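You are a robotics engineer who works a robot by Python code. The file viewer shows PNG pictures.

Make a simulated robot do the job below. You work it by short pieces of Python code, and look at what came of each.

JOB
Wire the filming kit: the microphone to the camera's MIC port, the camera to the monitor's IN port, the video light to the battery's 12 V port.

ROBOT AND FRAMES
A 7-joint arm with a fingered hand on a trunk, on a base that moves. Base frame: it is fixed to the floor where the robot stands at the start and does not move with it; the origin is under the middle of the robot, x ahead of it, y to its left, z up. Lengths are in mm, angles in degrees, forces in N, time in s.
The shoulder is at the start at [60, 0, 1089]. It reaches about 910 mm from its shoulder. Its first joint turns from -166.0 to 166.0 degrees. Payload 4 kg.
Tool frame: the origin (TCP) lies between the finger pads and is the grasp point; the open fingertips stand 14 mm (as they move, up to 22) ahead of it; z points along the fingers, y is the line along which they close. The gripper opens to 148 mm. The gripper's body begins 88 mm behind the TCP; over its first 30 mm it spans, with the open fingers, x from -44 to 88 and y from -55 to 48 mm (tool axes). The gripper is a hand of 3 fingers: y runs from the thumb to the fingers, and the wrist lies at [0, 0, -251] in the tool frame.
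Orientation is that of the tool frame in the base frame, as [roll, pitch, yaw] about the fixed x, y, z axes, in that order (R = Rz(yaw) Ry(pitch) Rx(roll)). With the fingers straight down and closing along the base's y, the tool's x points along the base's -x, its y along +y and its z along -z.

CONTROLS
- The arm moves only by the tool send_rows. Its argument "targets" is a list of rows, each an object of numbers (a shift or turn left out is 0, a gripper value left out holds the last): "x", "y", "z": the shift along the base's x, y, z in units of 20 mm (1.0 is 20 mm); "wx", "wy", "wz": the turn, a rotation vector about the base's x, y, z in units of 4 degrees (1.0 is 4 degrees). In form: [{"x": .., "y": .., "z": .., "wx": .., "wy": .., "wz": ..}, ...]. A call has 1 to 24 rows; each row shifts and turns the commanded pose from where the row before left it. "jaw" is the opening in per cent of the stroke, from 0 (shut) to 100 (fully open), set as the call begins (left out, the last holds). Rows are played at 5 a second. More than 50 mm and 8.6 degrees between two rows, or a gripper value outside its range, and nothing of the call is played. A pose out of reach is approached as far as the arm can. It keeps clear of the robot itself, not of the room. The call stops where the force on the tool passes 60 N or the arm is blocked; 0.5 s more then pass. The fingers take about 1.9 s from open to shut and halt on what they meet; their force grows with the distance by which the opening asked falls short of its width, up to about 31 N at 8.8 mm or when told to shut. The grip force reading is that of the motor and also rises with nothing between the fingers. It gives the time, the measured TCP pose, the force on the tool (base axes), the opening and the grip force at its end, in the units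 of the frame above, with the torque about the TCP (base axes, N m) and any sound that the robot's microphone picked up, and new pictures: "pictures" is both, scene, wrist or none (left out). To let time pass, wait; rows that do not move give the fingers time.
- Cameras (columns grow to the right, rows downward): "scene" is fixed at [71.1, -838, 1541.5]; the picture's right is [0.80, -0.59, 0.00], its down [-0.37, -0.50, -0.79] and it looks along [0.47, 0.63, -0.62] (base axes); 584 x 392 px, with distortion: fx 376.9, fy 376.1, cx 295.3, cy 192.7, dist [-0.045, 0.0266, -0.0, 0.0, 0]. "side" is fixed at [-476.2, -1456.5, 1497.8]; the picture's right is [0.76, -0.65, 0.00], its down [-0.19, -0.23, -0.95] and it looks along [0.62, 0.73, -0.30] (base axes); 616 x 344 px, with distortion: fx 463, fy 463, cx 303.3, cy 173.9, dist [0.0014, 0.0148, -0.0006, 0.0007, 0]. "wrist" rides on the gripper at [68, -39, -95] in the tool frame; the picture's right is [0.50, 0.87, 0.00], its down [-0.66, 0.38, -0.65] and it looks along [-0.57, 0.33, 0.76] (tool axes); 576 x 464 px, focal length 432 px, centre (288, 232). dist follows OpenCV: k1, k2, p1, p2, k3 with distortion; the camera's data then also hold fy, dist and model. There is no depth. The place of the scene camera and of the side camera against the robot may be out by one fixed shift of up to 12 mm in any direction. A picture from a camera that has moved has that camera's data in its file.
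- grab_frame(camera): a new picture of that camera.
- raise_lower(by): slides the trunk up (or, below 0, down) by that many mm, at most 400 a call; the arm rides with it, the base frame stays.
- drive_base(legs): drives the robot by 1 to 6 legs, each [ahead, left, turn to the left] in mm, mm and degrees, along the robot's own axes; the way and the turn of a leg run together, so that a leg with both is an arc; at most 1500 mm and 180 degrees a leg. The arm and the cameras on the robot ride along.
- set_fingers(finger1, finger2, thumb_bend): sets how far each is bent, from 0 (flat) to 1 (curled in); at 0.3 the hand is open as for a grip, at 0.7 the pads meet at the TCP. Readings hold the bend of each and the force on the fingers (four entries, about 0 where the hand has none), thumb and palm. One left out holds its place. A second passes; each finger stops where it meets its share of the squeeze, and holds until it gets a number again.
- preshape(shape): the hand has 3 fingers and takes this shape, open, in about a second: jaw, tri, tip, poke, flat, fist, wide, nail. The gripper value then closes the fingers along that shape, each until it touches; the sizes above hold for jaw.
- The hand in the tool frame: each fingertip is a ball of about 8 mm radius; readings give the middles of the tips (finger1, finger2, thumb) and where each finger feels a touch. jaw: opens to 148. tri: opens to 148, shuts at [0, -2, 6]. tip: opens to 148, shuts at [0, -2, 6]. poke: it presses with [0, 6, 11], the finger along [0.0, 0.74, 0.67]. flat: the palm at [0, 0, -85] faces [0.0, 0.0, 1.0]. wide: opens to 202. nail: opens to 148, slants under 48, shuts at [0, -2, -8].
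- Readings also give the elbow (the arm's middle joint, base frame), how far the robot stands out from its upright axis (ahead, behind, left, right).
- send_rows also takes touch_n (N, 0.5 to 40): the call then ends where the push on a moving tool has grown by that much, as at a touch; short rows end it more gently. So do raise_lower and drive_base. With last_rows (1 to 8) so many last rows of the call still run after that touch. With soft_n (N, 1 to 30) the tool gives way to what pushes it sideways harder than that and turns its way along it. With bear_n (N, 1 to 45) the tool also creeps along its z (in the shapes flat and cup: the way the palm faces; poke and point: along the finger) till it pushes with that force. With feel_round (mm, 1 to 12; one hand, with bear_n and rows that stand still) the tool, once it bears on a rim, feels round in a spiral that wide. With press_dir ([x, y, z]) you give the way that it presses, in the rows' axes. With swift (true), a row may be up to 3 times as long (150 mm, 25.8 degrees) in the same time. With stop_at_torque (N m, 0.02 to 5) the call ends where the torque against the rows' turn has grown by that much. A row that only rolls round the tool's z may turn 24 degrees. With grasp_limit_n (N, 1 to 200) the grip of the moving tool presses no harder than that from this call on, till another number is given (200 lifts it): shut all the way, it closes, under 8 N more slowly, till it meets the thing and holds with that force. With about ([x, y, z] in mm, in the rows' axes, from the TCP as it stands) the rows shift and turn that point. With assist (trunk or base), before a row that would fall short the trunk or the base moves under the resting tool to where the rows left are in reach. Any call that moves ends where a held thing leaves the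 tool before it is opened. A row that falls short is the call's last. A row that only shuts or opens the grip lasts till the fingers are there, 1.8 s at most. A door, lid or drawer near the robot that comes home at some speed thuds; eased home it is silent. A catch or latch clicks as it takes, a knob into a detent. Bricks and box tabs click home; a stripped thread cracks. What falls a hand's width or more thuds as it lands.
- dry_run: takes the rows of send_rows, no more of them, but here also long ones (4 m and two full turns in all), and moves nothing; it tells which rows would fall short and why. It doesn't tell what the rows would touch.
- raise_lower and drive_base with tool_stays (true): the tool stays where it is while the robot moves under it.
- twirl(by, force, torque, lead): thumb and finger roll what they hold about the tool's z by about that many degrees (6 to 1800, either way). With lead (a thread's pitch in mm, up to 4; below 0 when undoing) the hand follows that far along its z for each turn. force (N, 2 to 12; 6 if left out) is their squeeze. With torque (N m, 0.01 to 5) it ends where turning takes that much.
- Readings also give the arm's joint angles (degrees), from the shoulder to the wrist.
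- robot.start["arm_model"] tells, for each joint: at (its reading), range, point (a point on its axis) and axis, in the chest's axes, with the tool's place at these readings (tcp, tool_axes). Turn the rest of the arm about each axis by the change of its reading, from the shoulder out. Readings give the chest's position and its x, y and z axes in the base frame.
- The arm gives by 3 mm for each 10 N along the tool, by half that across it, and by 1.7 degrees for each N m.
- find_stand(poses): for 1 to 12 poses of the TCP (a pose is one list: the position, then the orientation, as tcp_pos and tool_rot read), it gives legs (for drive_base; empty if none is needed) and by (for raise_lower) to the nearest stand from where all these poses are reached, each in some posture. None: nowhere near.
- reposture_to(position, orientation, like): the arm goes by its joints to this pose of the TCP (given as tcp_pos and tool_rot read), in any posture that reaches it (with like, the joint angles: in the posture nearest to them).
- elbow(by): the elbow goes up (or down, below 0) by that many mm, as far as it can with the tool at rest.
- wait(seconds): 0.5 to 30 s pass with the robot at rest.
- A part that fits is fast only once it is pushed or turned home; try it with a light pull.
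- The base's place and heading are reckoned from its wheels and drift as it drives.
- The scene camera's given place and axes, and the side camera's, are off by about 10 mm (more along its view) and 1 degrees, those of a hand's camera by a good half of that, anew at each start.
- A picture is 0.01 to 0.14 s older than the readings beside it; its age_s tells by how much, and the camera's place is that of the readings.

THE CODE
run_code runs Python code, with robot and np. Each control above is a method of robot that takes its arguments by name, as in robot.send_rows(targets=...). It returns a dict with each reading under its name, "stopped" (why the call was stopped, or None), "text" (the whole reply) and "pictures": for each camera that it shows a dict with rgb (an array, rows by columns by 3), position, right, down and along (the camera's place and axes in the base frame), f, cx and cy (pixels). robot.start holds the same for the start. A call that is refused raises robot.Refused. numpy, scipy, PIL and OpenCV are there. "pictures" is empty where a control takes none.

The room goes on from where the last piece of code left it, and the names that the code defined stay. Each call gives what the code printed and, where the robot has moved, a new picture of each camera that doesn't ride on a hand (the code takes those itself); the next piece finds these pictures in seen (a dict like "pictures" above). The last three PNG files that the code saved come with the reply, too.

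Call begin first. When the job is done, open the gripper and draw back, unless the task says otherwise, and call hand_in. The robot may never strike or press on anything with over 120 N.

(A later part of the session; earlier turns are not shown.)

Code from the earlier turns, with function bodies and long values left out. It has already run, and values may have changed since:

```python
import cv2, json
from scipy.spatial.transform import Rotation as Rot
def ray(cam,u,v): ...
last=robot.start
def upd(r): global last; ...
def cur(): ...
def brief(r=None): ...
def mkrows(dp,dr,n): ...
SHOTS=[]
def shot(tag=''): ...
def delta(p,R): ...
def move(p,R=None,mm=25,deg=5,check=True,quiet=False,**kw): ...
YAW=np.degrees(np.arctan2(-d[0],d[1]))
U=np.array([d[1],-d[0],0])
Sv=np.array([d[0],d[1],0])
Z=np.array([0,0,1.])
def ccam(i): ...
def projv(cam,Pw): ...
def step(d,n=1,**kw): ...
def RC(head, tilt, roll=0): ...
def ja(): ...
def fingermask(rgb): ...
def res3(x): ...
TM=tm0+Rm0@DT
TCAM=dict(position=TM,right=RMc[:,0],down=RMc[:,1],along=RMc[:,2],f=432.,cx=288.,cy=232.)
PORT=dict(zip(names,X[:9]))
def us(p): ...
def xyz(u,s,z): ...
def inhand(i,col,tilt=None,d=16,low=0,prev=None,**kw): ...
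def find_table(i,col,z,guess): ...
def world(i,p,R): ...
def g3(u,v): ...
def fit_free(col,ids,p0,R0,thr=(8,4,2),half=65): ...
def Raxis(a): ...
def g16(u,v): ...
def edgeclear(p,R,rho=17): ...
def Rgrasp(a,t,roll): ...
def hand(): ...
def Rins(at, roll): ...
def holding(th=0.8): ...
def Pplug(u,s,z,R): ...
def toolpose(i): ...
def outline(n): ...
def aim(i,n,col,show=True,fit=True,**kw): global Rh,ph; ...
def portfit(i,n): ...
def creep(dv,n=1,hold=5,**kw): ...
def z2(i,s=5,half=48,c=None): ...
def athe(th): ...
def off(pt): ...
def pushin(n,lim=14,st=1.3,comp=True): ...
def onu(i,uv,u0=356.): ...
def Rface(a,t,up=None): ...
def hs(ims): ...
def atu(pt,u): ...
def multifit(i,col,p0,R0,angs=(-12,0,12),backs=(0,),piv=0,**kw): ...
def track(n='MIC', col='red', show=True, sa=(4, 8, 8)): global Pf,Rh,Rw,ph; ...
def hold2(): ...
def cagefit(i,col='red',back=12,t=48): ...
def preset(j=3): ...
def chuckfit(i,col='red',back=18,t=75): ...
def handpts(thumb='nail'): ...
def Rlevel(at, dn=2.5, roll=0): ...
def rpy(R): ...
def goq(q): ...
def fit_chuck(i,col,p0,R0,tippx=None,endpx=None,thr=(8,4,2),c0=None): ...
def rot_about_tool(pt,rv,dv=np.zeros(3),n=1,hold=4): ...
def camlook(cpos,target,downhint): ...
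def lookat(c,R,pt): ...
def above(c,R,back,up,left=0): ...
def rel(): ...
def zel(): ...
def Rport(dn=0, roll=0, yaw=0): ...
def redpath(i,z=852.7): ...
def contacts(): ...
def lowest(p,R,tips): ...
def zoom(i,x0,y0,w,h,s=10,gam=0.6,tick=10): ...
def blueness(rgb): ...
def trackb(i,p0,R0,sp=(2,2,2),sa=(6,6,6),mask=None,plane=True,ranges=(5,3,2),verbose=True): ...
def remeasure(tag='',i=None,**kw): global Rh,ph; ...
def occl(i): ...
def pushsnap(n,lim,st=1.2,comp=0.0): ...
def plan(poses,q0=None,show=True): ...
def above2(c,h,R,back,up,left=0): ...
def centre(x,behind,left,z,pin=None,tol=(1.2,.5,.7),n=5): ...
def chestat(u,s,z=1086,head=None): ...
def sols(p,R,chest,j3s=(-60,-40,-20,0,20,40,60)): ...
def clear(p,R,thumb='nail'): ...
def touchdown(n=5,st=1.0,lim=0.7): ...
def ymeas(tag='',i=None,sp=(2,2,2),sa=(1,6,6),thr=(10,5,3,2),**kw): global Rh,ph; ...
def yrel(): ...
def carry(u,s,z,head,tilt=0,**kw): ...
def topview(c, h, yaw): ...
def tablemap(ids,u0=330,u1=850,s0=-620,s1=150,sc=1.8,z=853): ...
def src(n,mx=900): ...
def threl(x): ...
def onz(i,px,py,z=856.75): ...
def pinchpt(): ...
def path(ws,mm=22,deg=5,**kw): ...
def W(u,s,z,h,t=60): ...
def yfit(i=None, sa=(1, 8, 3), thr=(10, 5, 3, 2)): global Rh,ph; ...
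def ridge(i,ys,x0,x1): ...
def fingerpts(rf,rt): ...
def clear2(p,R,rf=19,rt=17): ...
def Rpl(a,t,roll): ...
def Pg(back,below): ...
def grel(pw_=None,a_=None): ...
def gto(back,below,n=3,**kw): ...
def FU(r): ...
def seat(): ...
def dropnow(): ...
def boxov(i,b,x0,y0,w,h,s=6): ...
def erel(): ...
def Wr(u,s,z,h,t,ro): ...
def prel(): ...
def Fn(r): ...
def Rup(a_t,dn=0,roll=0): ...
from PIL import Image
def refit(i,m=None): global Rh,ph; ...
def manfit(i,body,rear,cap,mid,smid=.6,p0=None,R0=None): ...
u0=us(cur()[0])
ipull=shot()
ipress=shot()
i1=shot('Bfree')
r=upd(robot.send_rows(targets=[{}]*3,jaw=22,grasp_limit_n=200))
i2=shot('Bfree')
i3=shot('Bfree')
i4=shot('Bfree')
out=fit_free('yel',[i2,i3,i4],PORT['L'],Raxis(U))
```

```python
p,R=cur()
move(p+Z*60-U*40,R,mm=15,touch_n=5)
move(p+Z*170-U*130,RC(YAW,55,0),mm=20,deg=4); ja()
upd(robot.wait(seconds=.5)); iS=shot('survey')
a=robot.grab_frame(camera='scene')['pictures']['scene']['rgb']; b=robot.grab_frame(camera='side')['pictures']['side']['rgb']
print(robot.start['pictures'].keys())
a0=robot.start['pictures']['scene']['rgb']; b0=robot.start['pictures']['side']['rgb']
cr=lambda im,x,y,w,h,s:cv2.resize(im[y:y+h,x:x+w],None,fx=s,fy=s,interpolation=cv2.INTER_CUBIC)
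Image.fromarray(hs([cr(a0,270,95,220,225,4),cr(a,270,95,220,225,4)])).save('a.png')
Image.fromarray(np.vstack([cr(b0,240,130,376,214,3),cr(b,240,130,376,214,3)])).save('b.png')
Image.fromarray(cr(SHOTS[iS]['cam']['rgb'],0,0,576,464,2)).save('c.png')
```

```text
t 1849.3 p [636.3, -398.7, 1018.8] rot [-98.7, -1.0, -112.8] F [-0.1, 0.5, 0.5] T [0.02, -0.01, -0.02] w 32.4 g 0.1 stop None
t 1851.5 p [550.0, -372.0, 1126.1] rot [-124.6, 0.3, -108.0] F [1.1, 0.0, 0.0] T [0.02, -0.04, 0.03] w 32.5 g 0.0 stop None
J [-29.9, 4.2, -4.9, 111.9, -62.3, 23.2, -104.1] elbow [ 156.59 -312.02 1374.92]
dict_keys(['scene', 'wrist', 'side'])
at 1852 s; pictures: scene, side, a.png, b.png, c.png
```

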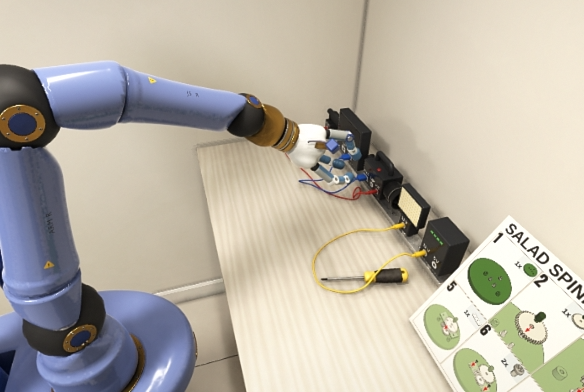

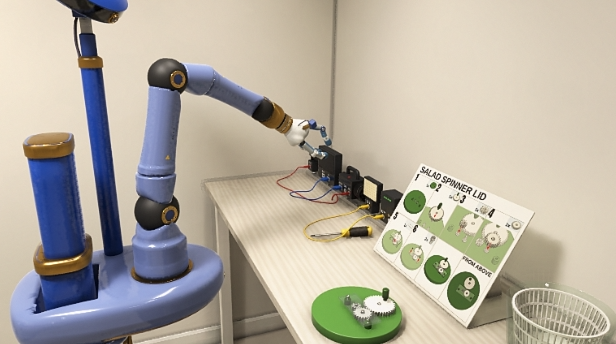

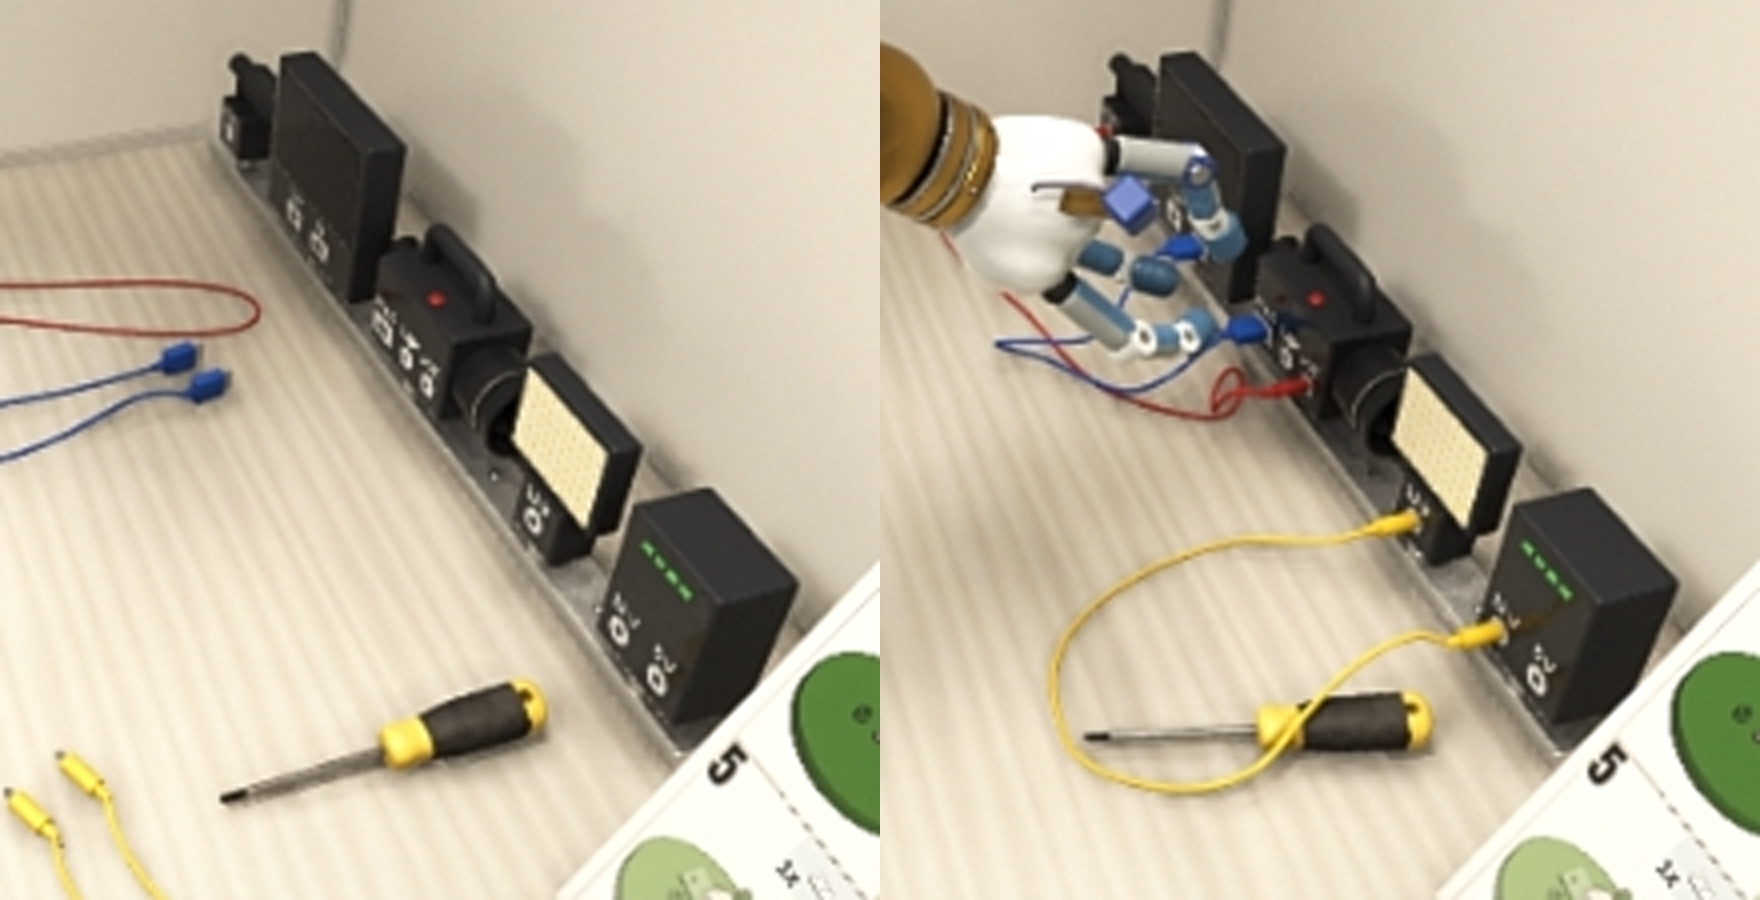

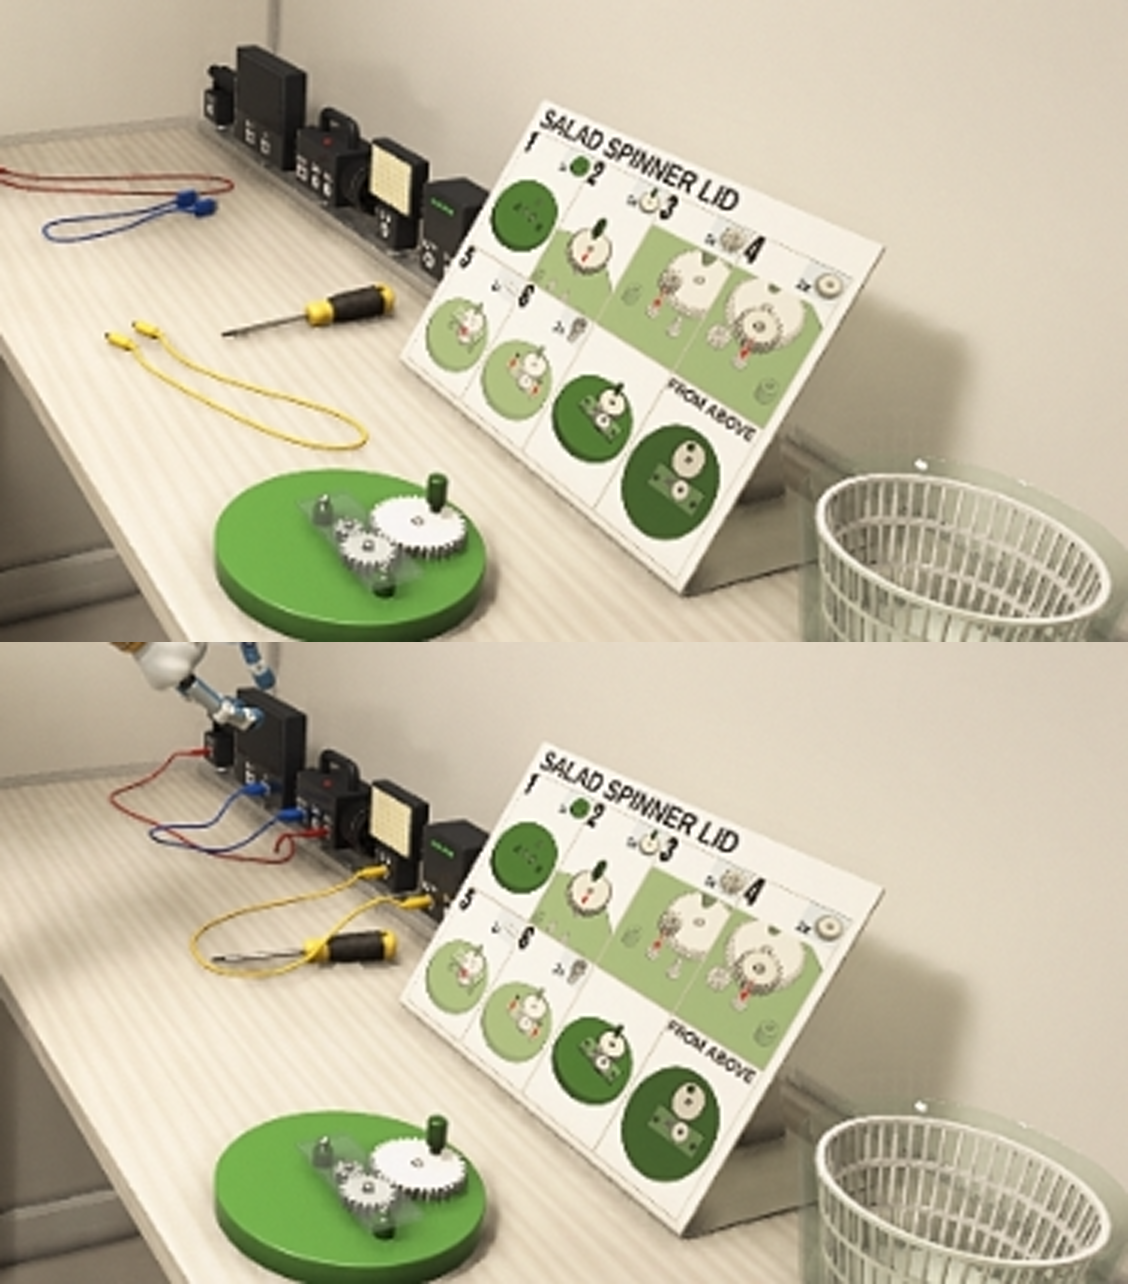

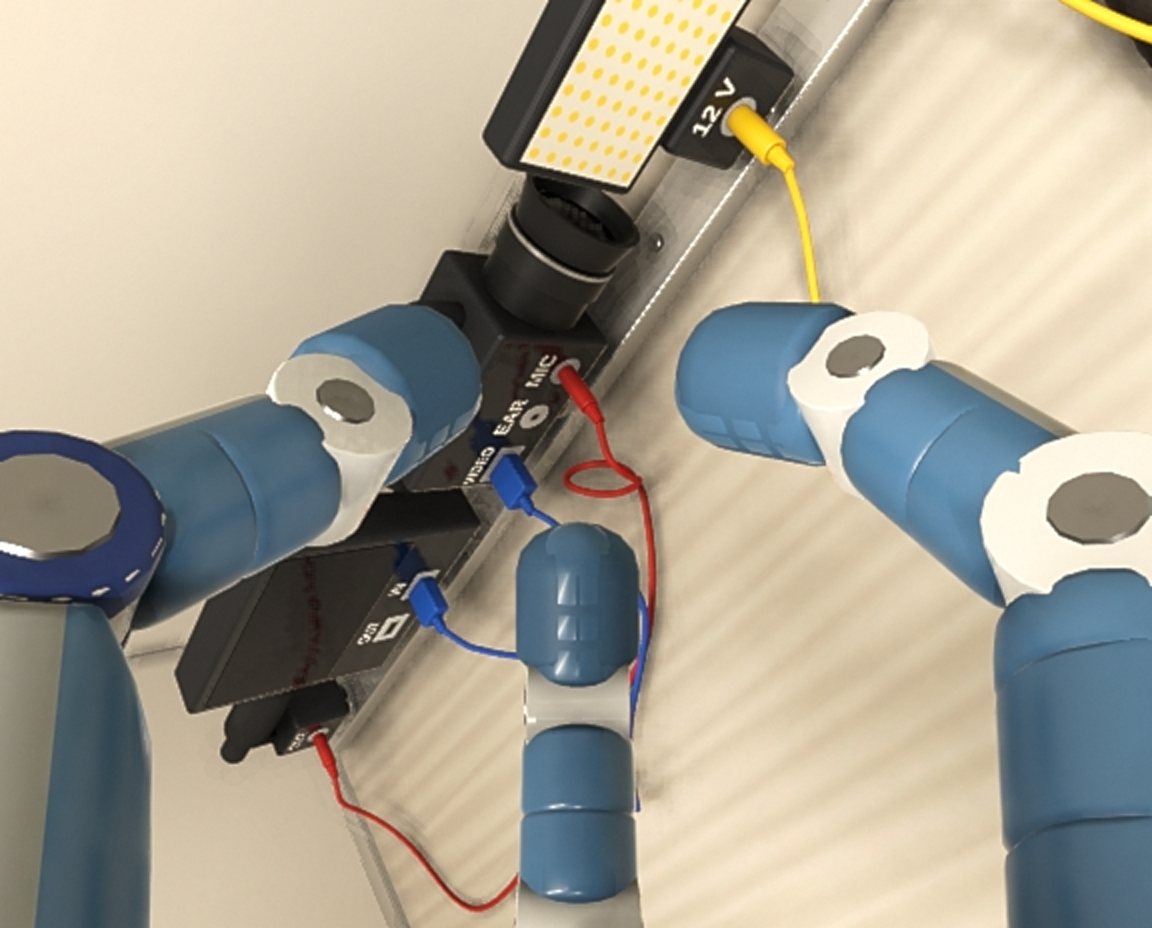

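```python
E0=xyz(775,-284,866.5)
cand=[]
for k in range(len(SHOTS)):
    c=ccam(k); d=E0-c['position']
    if d@c['along']<30: continue
    q=projv(c,E0)[0]
    if 20<q[0]<556 and 20<q[1]<444:
        fm=fingermask(c['rgb'])[int(q[1])-6:int(q[1])+6,int(q[0])-6:int(q[0])+6].mean()
        cand.append((k,q.round(0).tolist(),int(np.linalg.norm(d)),(np.array([U,Sv,Z])@d/np.linalg.norm(d)).round(2).tolist(),round(float(fm),1)))
for c in cand: print(c)
```

```text
(1, [110.0, 224.0], 465, [0.67, -0.46, -0.58], 0.0)
(2, [64.0, 109.0], 369, [0.61, -0.61, -0.51], 0.0)
(9, [271.0, 145.0], 274, [0.72, -0.19, -0.67], 0.0)
(10, [315.0, 249.0], 322, [0.58, -0.52, -0.62], 0.0)
(16, [392.0, 384.0], 561, [0.6, -0.63, -0.49], 0.0)
(17, [392.0, 384.0], 561, [0.6, -0.63, -0.49], 0.0)
(18, [392.0, 384.0], 561, [0.6, -0.63, -0.49], 0.0)
(19, [392.0, 384.0], 561, [0.6, -0.63, -0.49], 0.0)
(20, [392.0, 384.0], 561, [0.6, -0.63, -0.49], 0.0)
(21, [392.0, 384.0], 561, [0.6, -0.63, -0.49], 0.0)
(22, [392.0, 384.0], 561, [0.6, -0.63, -0.49], 0.0)
(23, [392.0, 384.0], 561, [0.6, -0.63, -0.49], 0.0)
(24, [392.0, 384.0], 561, [0.6, -0.63, -0.49], 0.0)
(25, [392.0, 384.0], 561, [0.6, -0.63, -0.49], 1.0)
(26, [299.0, 423.0], 370, [0.61, -0.78, -0.14], 1.0)
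(33, [406.0, 414.0], 310, [0.7, -0.64, -0.31], 1.0)
(34, [408.0, 429.0], 306, [0.7, -0.65, -0.28], 0.2)
(35, [409.0, 431.0], 307, [0.71, -0.65, -0.28], 0.1)
(36, [410.0, 433.0], 307, [0.71, -0.65, -0.27], 0.0)
(37, [405.0, 422.0], 308, [0.7, -0.65, -0.3], 0.9)
(38, [398.0, 402.0], 310, [0.73, -0.64, -0.24], 1.0)
(39, [378.0, 352.0], 319, [0.71, -0.62, -0.34], 1.0)
(40, [500.0, 342.0], 318, [0.63, -0.74, -0.24], 0.0)
(41, [489.0, 345.0], 322, [0.61, -0.75, -0.24], 0.0)
(42, [481.0, 350.0], 324, [0.6, -0.77, -0.24], 0.0)
(43, [471.0, 354.0], 329, [0.58, -0.78, -0.24], 0.0)
(44, [467.0, 359.0], 331, [0.57, -0.79, -0.24], 0.0)
(45, [460.0, 366.0], 333, [0.56, -0.8, -0.23], 0.0)
(46, [458.0, 365.0], 335, [0.55, -0.8, -0.23], 0.0)
(47, [445.0, 337.0], 341, [0.55, -0.78, -0.29], 0.0)
(58, [285.0, 121.0], 400, [0.39, -0.83, -0.39], 0.0)
(63, [378.0, 420.0], 341, [0.32, -0.84, -0.43], 1.0)
(64, [44.0, 400.0], 357, [0.57, -0.71, -0.42], 0.0)
(127, [287.0, 409.0], 870, [0.62, -0.79, -0.01], 1.0)
(128, [281.0, 417.0], 859, [0.6, -0.8, 0.0], 1.0)
(129, [280.0, 417.0], 858, [0.6, -0.8, 0.0], 1.0)
(130, [280.0, 417.0], 858, [0.6, -0.8, 0.0], 1.0)
(131, [280.0, 417.0], 858, [0.6, -0.8, 0.0], 0.9)
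(132, [275.0, 394.0], 860, [0.6, -0.8, -0.04], 1.0)
(183, [212.0, 249.0], 802, [0.71, -0.7, 0.05], 0.0)
(184, [186.0, 243.0], 791, [0.69, -0.72, 0.05], 0.0)
(185, [166.0, 241.0], 782, [0.69, -0.72, 0.06], 0.9)
(186, [163.0, 244.0], 777, [0.68, -0.73, 0.06], 1.0)
(187, [164.0, 243.0], 776, [0.68, -0.73, 0.06], 1.0)
(188, [166.0, 244.0], 776, [0.68, -0.73, 0.07], 1.0)
(189, [169.0, 240.0], 787, [0.69, -0.72, 0.06], 0.7)
(190, [159.0, 246.0], 778, [0.69, -0.72, 0.09], 1.0)
(191, [157.0, 250.0], 773, [0.68, -0.72, 0.09], 1.0)
(192, [160.0, 252.0], 772, [0.69, -0.72, 0.1], 1.0)
(193, [164.0, 253.0], 770, [0.69, -0.72, 0.11], 1.0)
(194, [169.0, 256.0], 771, [0.69, -0.72, 0.12], 0.9)
(195, [172.0, 260.0], 774, [0.69, -0.72, 0.13], 0.8)
(196, [176.0, 262.0], 778, [0.69, -0.71, 0.14], 0.6)
(197, [178.0, 267.0], 775, [0.68, -0.72, 0.15], 0.5)
(198, [181.0, 262.0], 786, [0.69, -0.71, 0.15], 0.1)
(199, [232.0, 299.0], 790, [0.69, -0.72, 0.12], 0.0)
(200, [228.0, 304.0], 778, [0.68, -0.73, 0.12], 0.0)
(201, [228.0, 303.0], 779, [0.68, -0.73, 0.12], 0.0)
(202, [228.0, 303.0], 779, [0.68, -0.73, 0.12], 0.0)
(203, [228.0, 303.0], 779, [0.68, -0.73, 0.12], 0.0)
(204, [230.0, 307.0], 778, [0.67, -0.73, 0.12], 0.0)
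(205, [230.0, 307.0], 778, [0.67, -0.73, 0.12], 0.0)
(206, [230.0, 307.0], 778, [0.67, -0.73, 0.12], 0.0)
(229, [226.0, 423.0], 593, [0.49, -0.85, -0.2], 0.0)
(233, [259.0, 349.0], 832, [0.64, -0.76, 0.08], 0.0)
(234, [259.0, 349.0], 832, [0.64, -0.76, 0.08], 0.0)
(235, [264.0, 341.0], 846, [0.66, -0.75, 0.08], 0.0)
(236, [321.0, 361.0], 829, [0.7, -0.7, 0.15], 0.0)
(237, [528.0, 253.0], 798, [0.66, -0.73, 0.15], 0.0)
(238, [315.0, 382.0], 813, [0.65, -0.74, 0.19], 0.6)
(239, [306.0, 383.0], 798, [0.63, -0.75, 0.2], 1.0)
(240, [303.0, 386.0], 789, [0.63, -0.75, 0.2], 1.0)
(241, [301.0, 385.0], 790, [0.62, -0.75, 0.2], 1.0)
(242, [301.0, 385.0], 790, [0.62, -0.75, 0.2], 0.0)
(243, [301.0, 385.0], 790, [0.62, -0.75, 0.2], 0.0)
(244, [300.0, 385.0], 790, [0.62, -0.75, 0.2], 0.0)
(245, [242.0, 353.0], 652, [0.57, -0.78, -0.27], 0.0)
(280, [485.0, 105.0], 443, [0.25, -0.9, -0.37], 0.0)
(281, [537.0, 121.0], 465, [0.16, -0.92, -0.35], 0.0)
(282, [524.0, 129.0], 422, [0.16, -0.92, -0.37], 0.0)
(283, [524.0, 129.0], 422, [0.16, -0.92, -0.37], 0.0)
(284, [552.0, 136.0], 426, [0.05, -0.96, -0.29], 0.0)
(288, [548.0, 139.0], 427, [0.05, -0.95, -0.3], 0.0)
(289, [493.0, 132.0], 437, [0.14, -0.93, -0.34], 0.0)
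(318, [96.0, 163.0], 326, [0.84, -0.47, -0.28], 0.0)
(319, [80.0, 136.0], 324, [0.85, -0.45, -0.27], 0.0)
(320, [80.0, 136.0], 324, [0.85, -0.45, -0.27], 0.0)
(321, [91.0, 138.0], 326, [0.84, -0.45, -0.29], 0.0)
(332, [381.0, 195.0], 238, [0.49, 0.38, -0.79], 1.0)
(333, [551.0, 32.0], 198, [0.49, -0.04, -0.87], 0.0)
(364, [61.0, 442.0], 346, [0.67, 0.65, -0.35], 1.0)
(372, [490.0, 441.0], 337, [0.87, 0.32, -0.36], 0.0)
(373, [490.0, 441.0], 337, [0.87, 0.32, -0.36], 0.0)
(374, [490.0, 441.0], 337, [0.87, 0.32, -0.36], 0.0)
(376, [96.0, 389.0], 385, [0.79, 0.54, -0.28], 0.0)
(377, [79.0, 395.0], 381, [0.8, 0.55, -0.26], 0.0)
(378, [72.0, 410.0], 415, [0.78, 0.58, -0.24], 0.0)
(379, [49.0, 414.0], 412, [0.79, 0.58, -0.2], 0.0)
(380, [46.0, 416.0], 411, [0.79, 0.58, -0.2], 0.6)
(381, [65.0, 411.0], 413, [0.78, 0.58, -0.23], 1.0)
(382, [65.0, 411.0], 413, [0.78, 0.58, -0.23], 1.0)
(383, [401.0, 186.0], 178, [0.45, 0.35, -0.82], 0.0)
(384, [416.0, 246.0], 152, [0.33, 0.4, -0.86], 1.0)
(385, [433.0, 266.0], 149, [0.28, 0.4, -0.87], 1.0)
(386, [441.0, 280.0], 147, [0.25, 0.4, -0.88], 1.0)
(387, [441.0, 285.0], 147, [0.24, 0.41, -0.88], 0.0)
(388, [441.0, 285.0], 147, [0.24, 0.41, -0.88], 0.1)
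(389, [444.0, 269.0], 158, [0.26, 0.39, -0.88], 0.0)
(390, [408.0, 295.0], 180, [0.26, 0.47, -0.84], 0.0)
(391, [432.0, 275.0], 145, [0.36, 0.31, -0.88], 0.0)
(392, [414.0, 292.0], 130, [0.35, 0.36, -0.86], 0.0)
(393, [407.0, 295.0], 131, [0.35, 0.38, -0.86], 0.1)
(394, [410.0, 293.0], 133, [0.35, 0.37, -0.86], 0.4)
(395, [418.0, 294.0], 136, [0.34, 0.36, -0.87], 0.8)
(396, [422.0, 295.0], 139, [0.33, 0.36, -0.87], 1.0)
(397, [423.0, 297.0], 141, [0.33, 0.35, -0.88], 0.9)
(398, [424.0, 294.0], 140, [0.33, 0.35, -0.88], 1.0)
(399, [429.0, 302.0], 138, [0.31, 0.35, -0.88], 0.9)
(400, [440.0, 318.0], 138, [0.27, 0.36, -0.89], 0.1)
(401, [445.0, 274.0], 172, [0.34, 0.29, -0.89], 0.0)
(402, [409.0, 315.0], 188, [0.31, 0.4, -0.86], 0.0)
(430, [403.0, 62.0], 216, [0.3, 0.15, -0.94], 0.0)
(434, [69.0, 123.0], 290, [0.57, -0.18, -0.8], 0.0)
(442, [155.0, 29.0], 258, [0.67, -0.24, -0.7], 0.0)
(443, [457.0, 36.0], 311, [0.36, -0.47, -0.81], 0.0)
(447, [206.0, 165.0], 241, [0.55, -0.65, -0.52], 0.8)
(448, [160.0, 178.0], 241, [0.61, -0.66, -0.43], 0.0)
(449, [124.0, 178.0], 234, [0.64, -0.68, -0.36], 0.0)
(450, [121.0, 182.0], 230, [0.64, -0.67, -0.38], 0.0)
(451, [141.0, 182.0], 235, [0.63, -0.66, -0.42], 0.0)
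at 1852 s; pictures: none, as the robot has not moved
```

```python
def crop_at(k,P,halfmm=55,out=500,gam=.7):
    c=ccam(k); q=projv(c,P)[0]; h=halfmm*432/((P-c['position'])@c['along']); s=out/(2*h)
    M=np.array([[s,0,out/2-s*q[0]],[0,s,out/2-s*q[1]]])
    im=cv2.warpAffine(c['rgb'],M,(out,out),flags=cv2.INTER_CUBIC); im=(255*(im/255.)**gam).astype(np.uint8)
    cv2.putText(im,str(k),(5,25),0,.8,(255,0,0),2); return im
Pm=xyz(745,-284,866.5)
Image.fromarray(np.vstack([hs([crop_at(k,Pm,70) for k in (9,10,333)]),hs([crop_at(k,Pm,70) for k in (383,401,430)])])).save('c.png')
```

```text
at 1852 s; pictures: c.png
```

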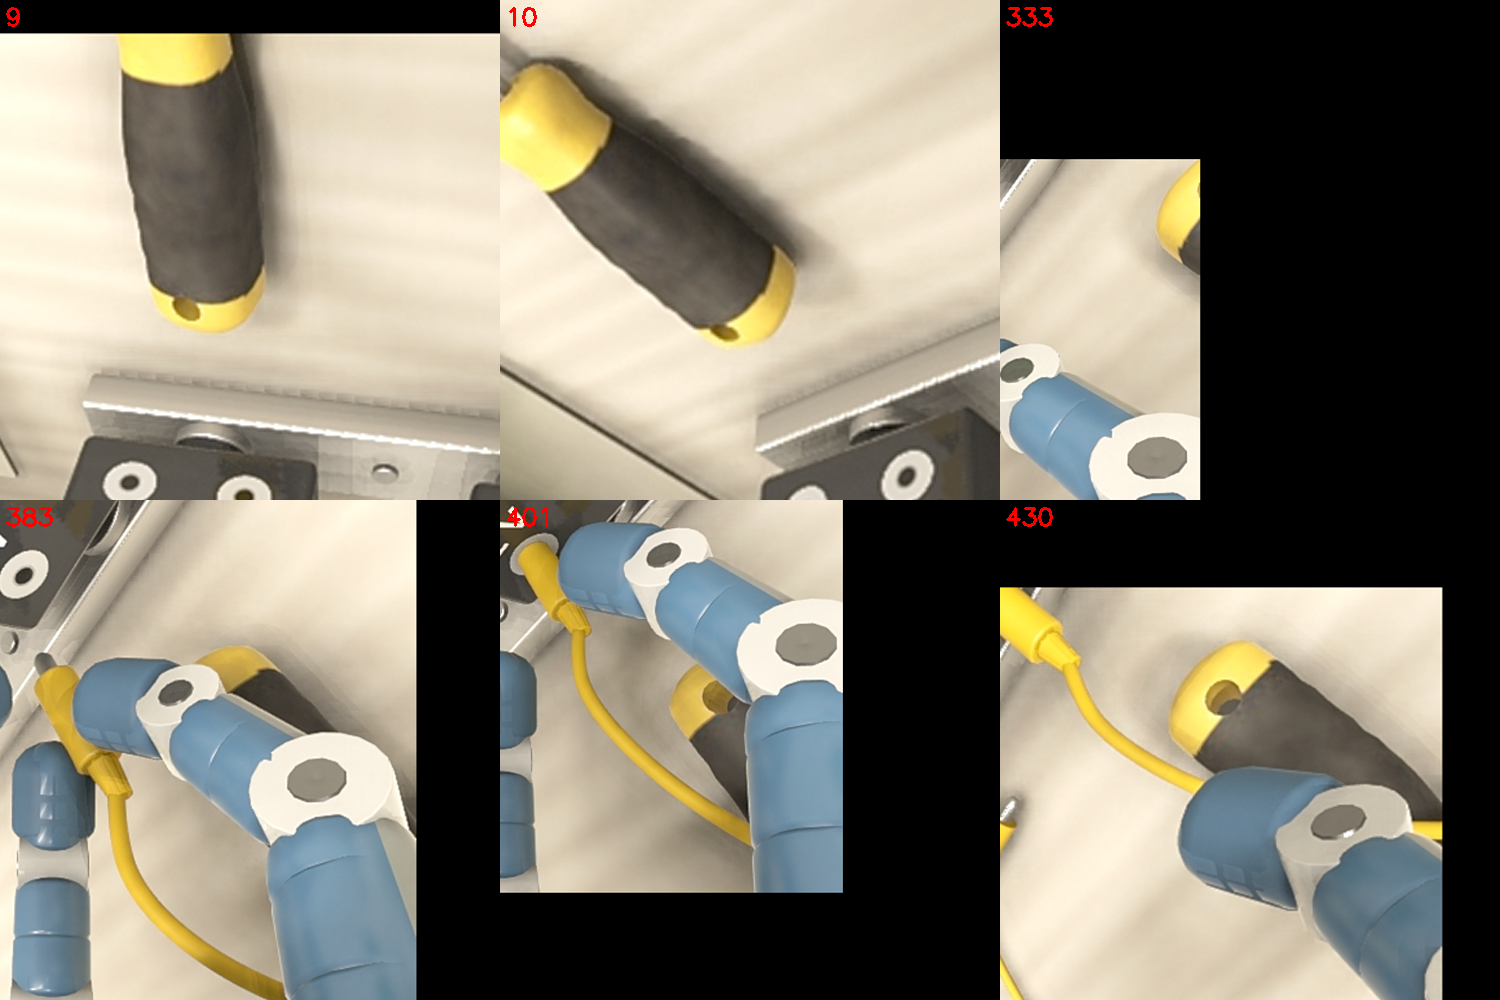

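```python
def viewpose(P,los_w,dist,px=(288,110),R0=None):
    R0=cur()[1] if R0 is None else R0
    o,dd=ray(TCAM,*px); dd=dd/np.linalg.norm(dd); w=R0@dd; los_w=los_w/np.linalg.norm(los_w)
    ax=np.cross(w,los_w); R=Rot.from_rotvec(ax/np.linalg.norm(ax)*np.arctan2(np.linalg.norm(ax),w@los_w)).as_matrix()@R0
    return P-los_w*dist-R@TM,R
p,R=viewpose(xyz(765,-288,866.5),-Z+0.05*U,260)
print(us(p),rpy(R),clear2(p,R), us(p+R@[0,0,-251]))
dp,dr=delta(p,R); t=robot.dry_run(targets=mkrows(dp,dr,16)); print(t['text'])
```

```text
[ 735.16 -260.51 1008.59] [-163.8028391890269, -21.661362119294445, -101.49178067478218] face 57.0 f2 m, table 135 f1 d, handle 108.3 f1 d [ 655.48 -180.07 1232.61]
every row is in reach
fingertips at the last pose, as now bent (base frame): [[601.0, -498.0, 1009.0], [609.0, -460.0, 993.0], [640.0, -482.0, 1011.0]]
at 1852 s; pictures: scene, side
```

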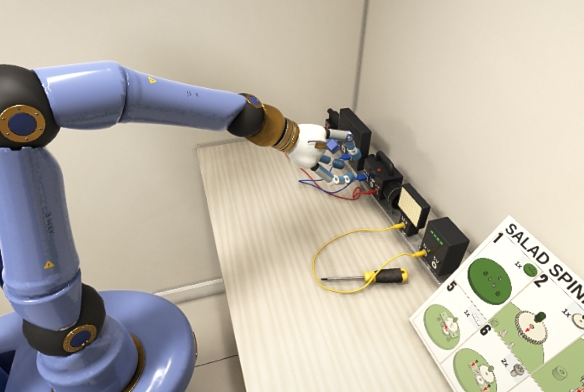

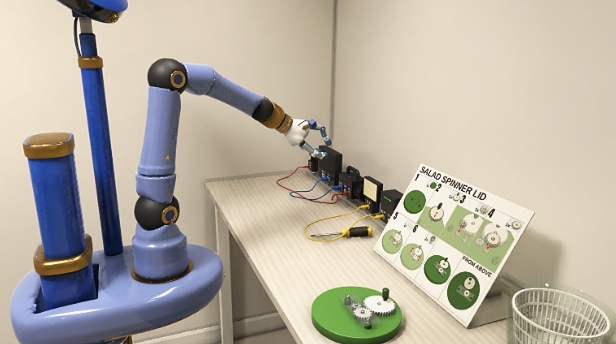

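```python
move(p,R,mm=18,deg=4); upd(robot.wait(seconds=.5)); ja1=shot('sd'); ja()
move(p-U*110+Z*30,R,mm=18); upd(robot.send_rows(targets=[{}]*3,jaw=70)); upd(robot.wait(seconds=.8)); ja2=shot('sd')
Image.fromarray(cv2.resize(SHOTS[ja1]['cam']['rgb'],None,fx=2,fy=2,interpolation=cv2.INTER_CUBIC)).save('a.png')
Image.fromarray(cv2.resize(SHOTS[ja2]['cam']['rgb'],None,fx=2,fy=2,interpolation=cv2.INTER_CUBIC)).save('b.png')
print(ja1,ja2)
```

```text
t 1854.9 p [613.7, -477.4, 1009.6] rot [-164.3, -21.7, -101.3] F [-0.6, 0.1, 0.2] T [0.01, 0.02, 0.0] w 32.5 g 0.0 stop None
J [-14.1, 42.2, 3.2, 60.7, -28.0, 66.8, -164.3] elbow [ 348.7  -273.51 1268.72]
t 1857.2 p [510.8, -444.4, 1039.8] rot [-163.5, -21.9, -101.5] F [0.5, 0.1, -0.8] T [-0.02, 0.0, 0.0] w 32.5 g 0.0 stop None
486 487
at 1860 s; pictures: scene, side, a.png, b.png
```

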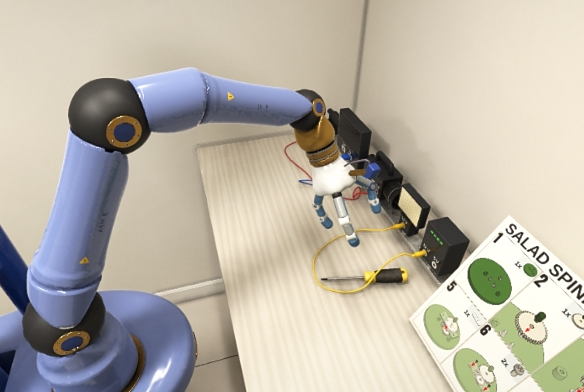

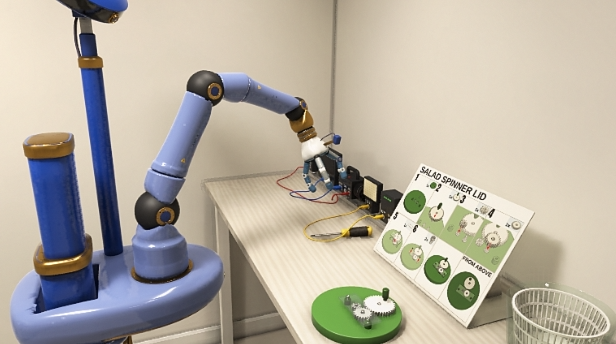

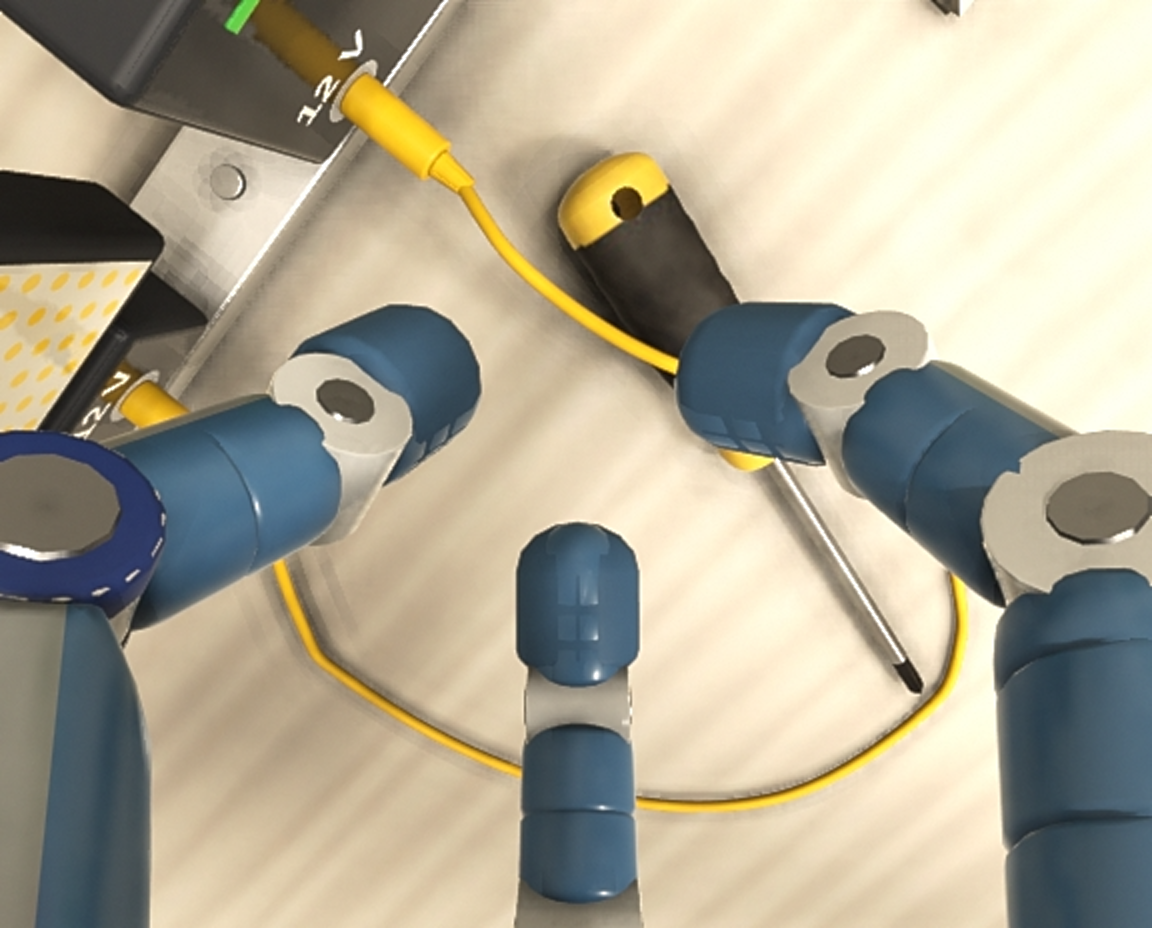

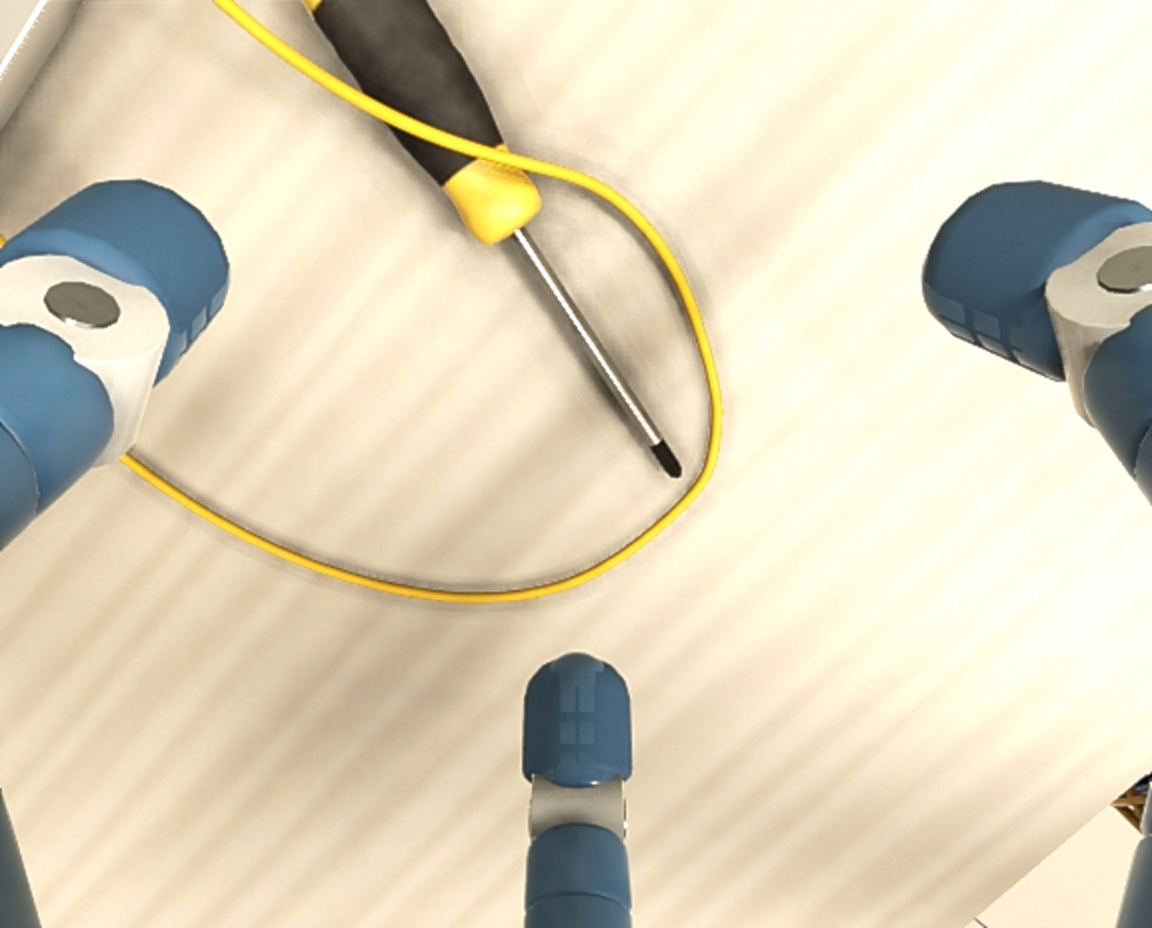

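```python
sc=robot.start['pictures']['scene']
def sc_onz(px,py,z):
    K=np.array([[376.9,0,295.3],[0,376.1,192.7],[0,0,1]]); n=cv2.undistortPoints(np.array([[[px,py]]],float),K,np.array([-0.045,0.0266,0,0,0]))[0,0]
    d=np.array(sc['right'])*n[0]+np.array(sc['down'])*n[1]+np.array(sc['along']); o=np.array(sc['position']); return us(o+d*(z-o[2])/d[2])
T=lambda x,y:(270+(x+.5)/4-.5,95+(y+.5)/4-.5)
tip0,end0=sc_onz(*T(222,799),864),sc_onz(*T(547,705),866.5); tip1,end1=sc_onz(*T(1084-880,737),864),sc_onz(*T(1433-880,719),866.5)
ang=lambda a,b:np.degrees(np.arctan2(b[1]-a[1],b[0]-a[0]))
print('start',tip0,end0,ang(tip0,end0)); print('now',tip1,end1,ang(tip1,end1))
print('tip shift',np.linalg.norm(tip1-tip0),'end shift',np.linalg.norm(end1-end0),'mid shift',np.linalg.norm((tip1+end1-tip0-end0)/2))
print('wrist: tip',onz(ja1,920/2,692/2,864),onz(ja2,680/2,478/2,864),'end',onz(ja1,592/2,165/2,866.5))
print(us(onz(ja1,920/2,692/2,864)),us(onz(ja2,680/2,478/2,864)),us(onz(ja1,592/2,165/2,866.5)))
```

```text
start [ 550.75 -313.39  863.82] [ 751.81 -314.41  866.32] -0.2881305180836239
now [ 557.03 -270.74  863.82] [ 749.58 -324.51  866.32] -15.599866921391149
tip shift 43.10969785215472 end shift 10.343308867259076 mid shift 16.400415568519147
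wrist: tip [ 471.6  -416.37  864.  ] [ 467.48 -414.32  864.  ] end [ 635.57 -529.    866.5 ]
[ 579.83 -246.36  863.82] [ 575.29 -245.68  863.82] [ 770.6  -302.75  866.32]
at 1860 s; pictures: none, as the robot has not moved
```

```python
p0,R0=cur(); move(p0+Z*50,R0,mm=20)
def lowest(p,R): return min(us(p+R@np.array(t))[2] for t in last['fingertips'])
p,R=viewpose(xyz(815,10,900),-Z+0.3*U,330,px=(288,150)); print(us(p),lowest(p,R),[us(p+R@np.array(t)).round(0) for t in last['fingertips']])
dp,dr=delta(p,R); t=robot.dry_run(targets=mkrows(dp,dr,16)); print(t['text'])
```

```text
t 1860.5 p [511.1, -444.2, 1091.3] rot [-163.6, -21.8, -101.4] F [0.8, 0.2, 0.8] T [0.0, -0.01, 0.02] w 101.8 g 0.1 stop None
[ 739.17   29.66 1097.26] 1055.158286050821 [array([ 715.,  -25., 1100.]), array([ 719.,   67., 1055.]), array([ 792.,   40., 1123.])]
would fall short: row 13, 14, 15, 16 (row 13: the arm is stretched; short by 21.0 mm and 1.0 degrees; no clear posture reaches the last pose from here; it does with the base 200.0 mm ahead and 0.0 to the left; it does with the tool turned by [-9.0, -25.0, 13.0] degrees about the base axes; with assist the robot looks for a place from which the rows are in reach)
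fingertips at the last pose, as now bent (base frame): [[668.0, -247.0, 1098.0], [700.0, -160.0, 1053.0], [761.0, -208.0, 1122.0]]
at 1861 s; pictures: scene, side
```

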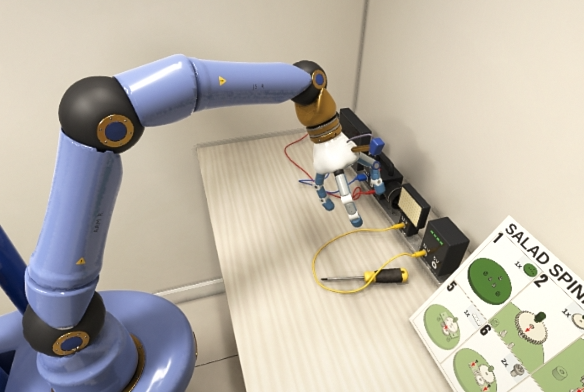

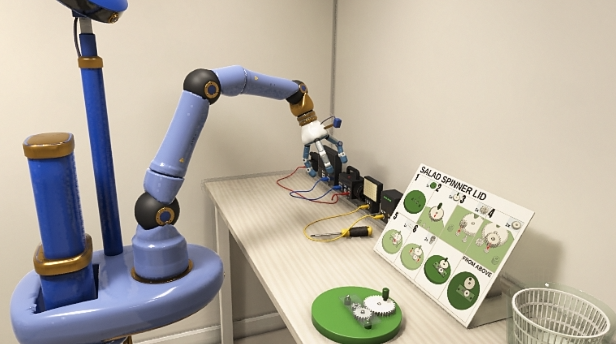

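```python
r=upd(robot.drive_base(legs=[[-10,380,0]])); brief(); print(us(np.r_[last['robot x, y, heading'][:2],0]),last['robot x, y, heading'])
p,R=viewpose(xyz(815,10,900),-Z+0.35*U,320,px=(288,150)); print(us(p),lowest(p,R))
move(p,R,mm=20,deg=4); upd(robot.wait(seconds=.5)); v1=shot('final'); ja()
Image.fromarray(cv2.resize(SHOTS[v1]['cam']['rgb'],None,fx=2,fy=2,interpolation=cv2.INTER_CUBIC)).save('a.png')
```

```text
t 1863.5 p [617.2, -79.6, 1089.1] rot [-163.6, -21.8, -101.5] F [0.6, -0.6, -0.4] T [-0.03, 0.01, 0.04] w 101.8 g 0.0 stop None
[34.86 46.72 -0.18] [44.0, 30.9, -17.6]
[ 733.7    29.71 1084.22] 1041.2870141729732
t 1865.6 p [705.0, -200.6, 1084.4] rot [-142.5, -25.9, -111.3] F [0.7, -0.6, 0.2] T [0.02, 0.0, -0.02] w 101.8 g 0.1 stop None
J [-11.1, 26.7, -2.4, 81.4, -41.1, 44.2, -152.9] elbow [ 272.47   75.   1327.52]
at 1866 s; pictures: scene, side, a.png
```

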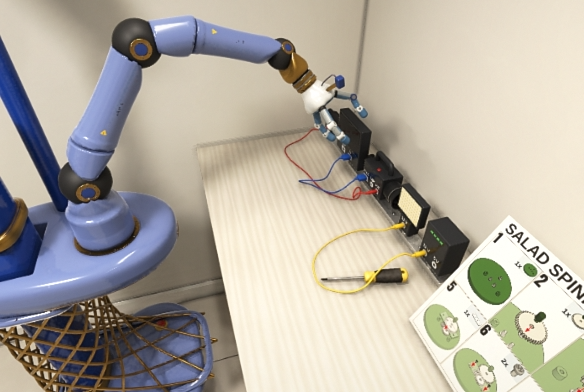

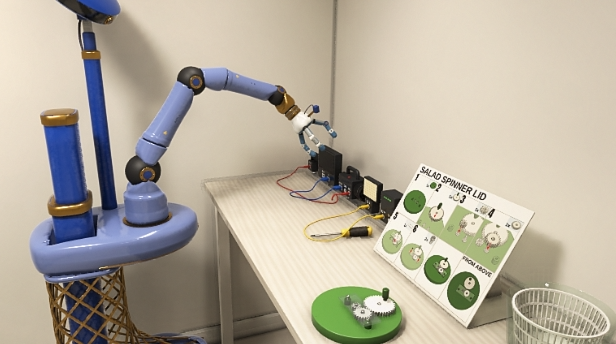

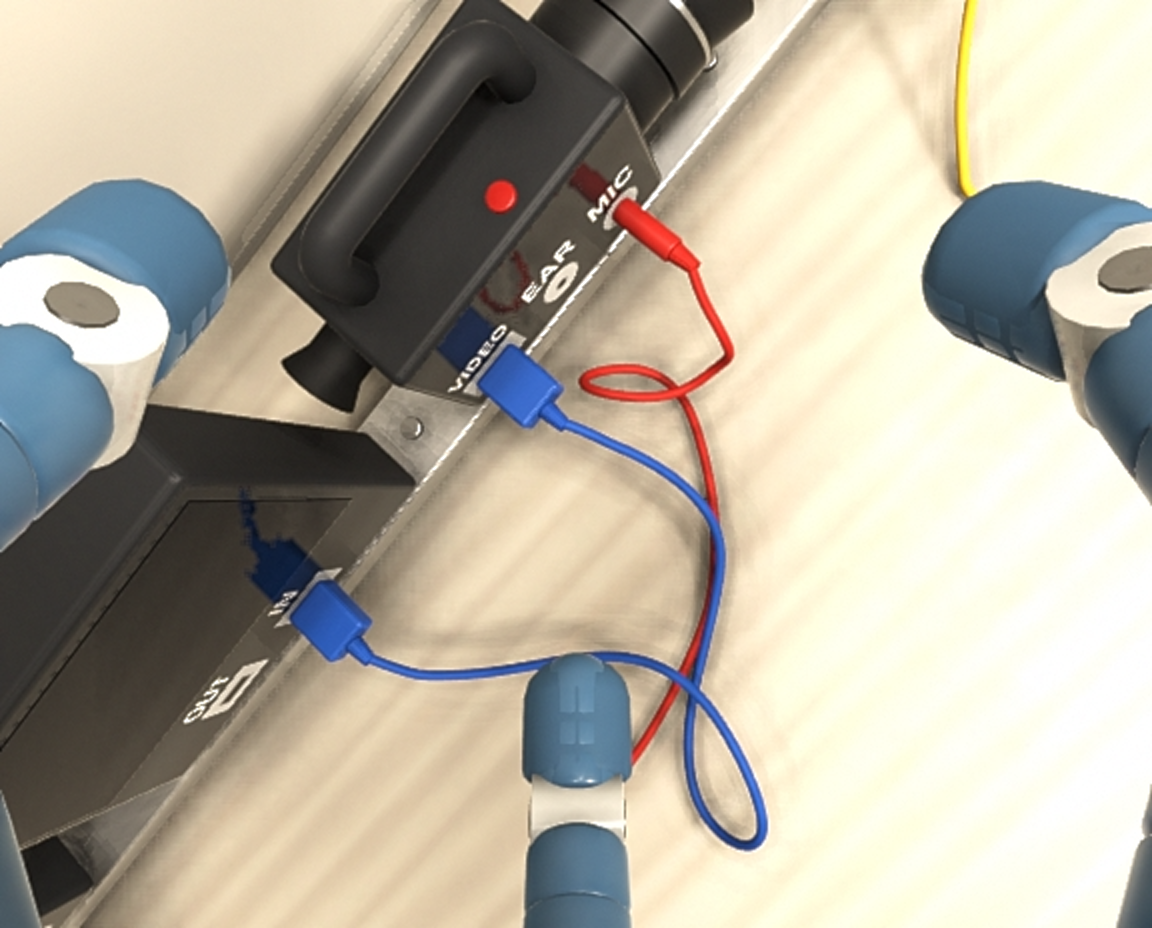

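```python
p,R=viewpose(xyz(815,364,900),-Z+0.38*U+0.55*Sv,350,px=(288,300)); print(us(p),lowest(p,R),[us(p+R@np.array(t)).round(0) for t in last['fingertips']],us(p+R@[0,0,-251]),us(p+R@TM))
dp,dr=delta(p,R); t=robot.dry_run(targets=mkrows(dp,dr,16)); print(t['text'])
```

```text
[ 754.02  247.66 1088.51] 1052.463678175934 [array([ 730.,  196., 1073.]), array([ 746.,  295., 1052.]), array([ 799.,  249., 1128.])] [ 571.78  310.2  1249.38] [ 704.43  203.97 1190.97]
every row is in reach
fingertips at the last pose, as now bent (base frame): [[752.0, -43.0, 1072.0], [798.0, 47.0, 1051.0], [833.0, -13.0, 1128.0]]
at 1866 s; pictures: scene, side
```

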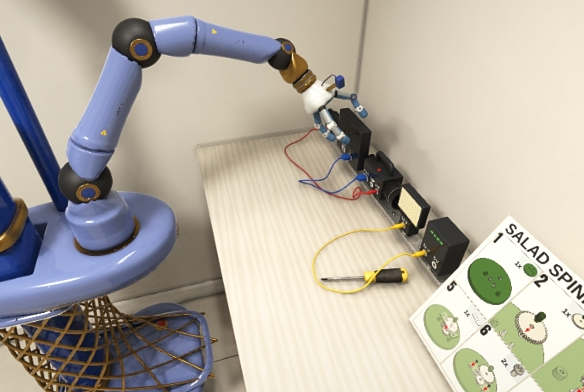

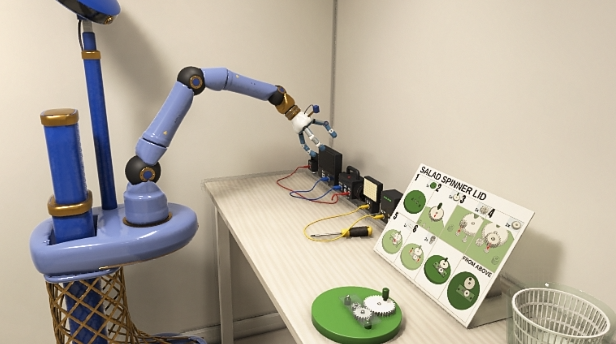

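```python
move(p-U*15+Z*10,R,mm=18,deg=4,touch_n=6); upd(robot.wait(seconds=.5)); v2=shot('final'); ja()
Image.fromarray(cv2.resize(SHOTS[v2]['cam']['rgb'],None,fx=2,fy=2,interpolation=cv2.INTER_CUBIC)).save('a.png')
Image.fromarray(np.vstack([hs([crop_at(v2,PORT['MO']-U*12,32,450),crop_at(v1,PORT['MIC']-U*12,32,450),crop_at(v1,PORT['VID']-U*12,32,450)]),hs([crop_at(v1,PORT['IN']-U*12,32,450),crop_at(ja1,PORT['B12']-U*12,32,450),crop_at(i2,PORT['L']-U*12,32,450)])])).save('b.png')
```

```text
t 1875.2 p [775.0, 4.3, 1097.7] rot [-131.2, -11.9, -117.0] F [0.5, 1.6, -0.6] T [-0.01, 0.01, 0.02] w 101.8 g 0.1 stop None
J [-31.0, 33.5, -2.3, 71.0, -47.8, 49.2, -122.7] elbow [ 277.24  152.48 1305.42]
at 1876 s; pictures: scene, side, a.png, b.png
```

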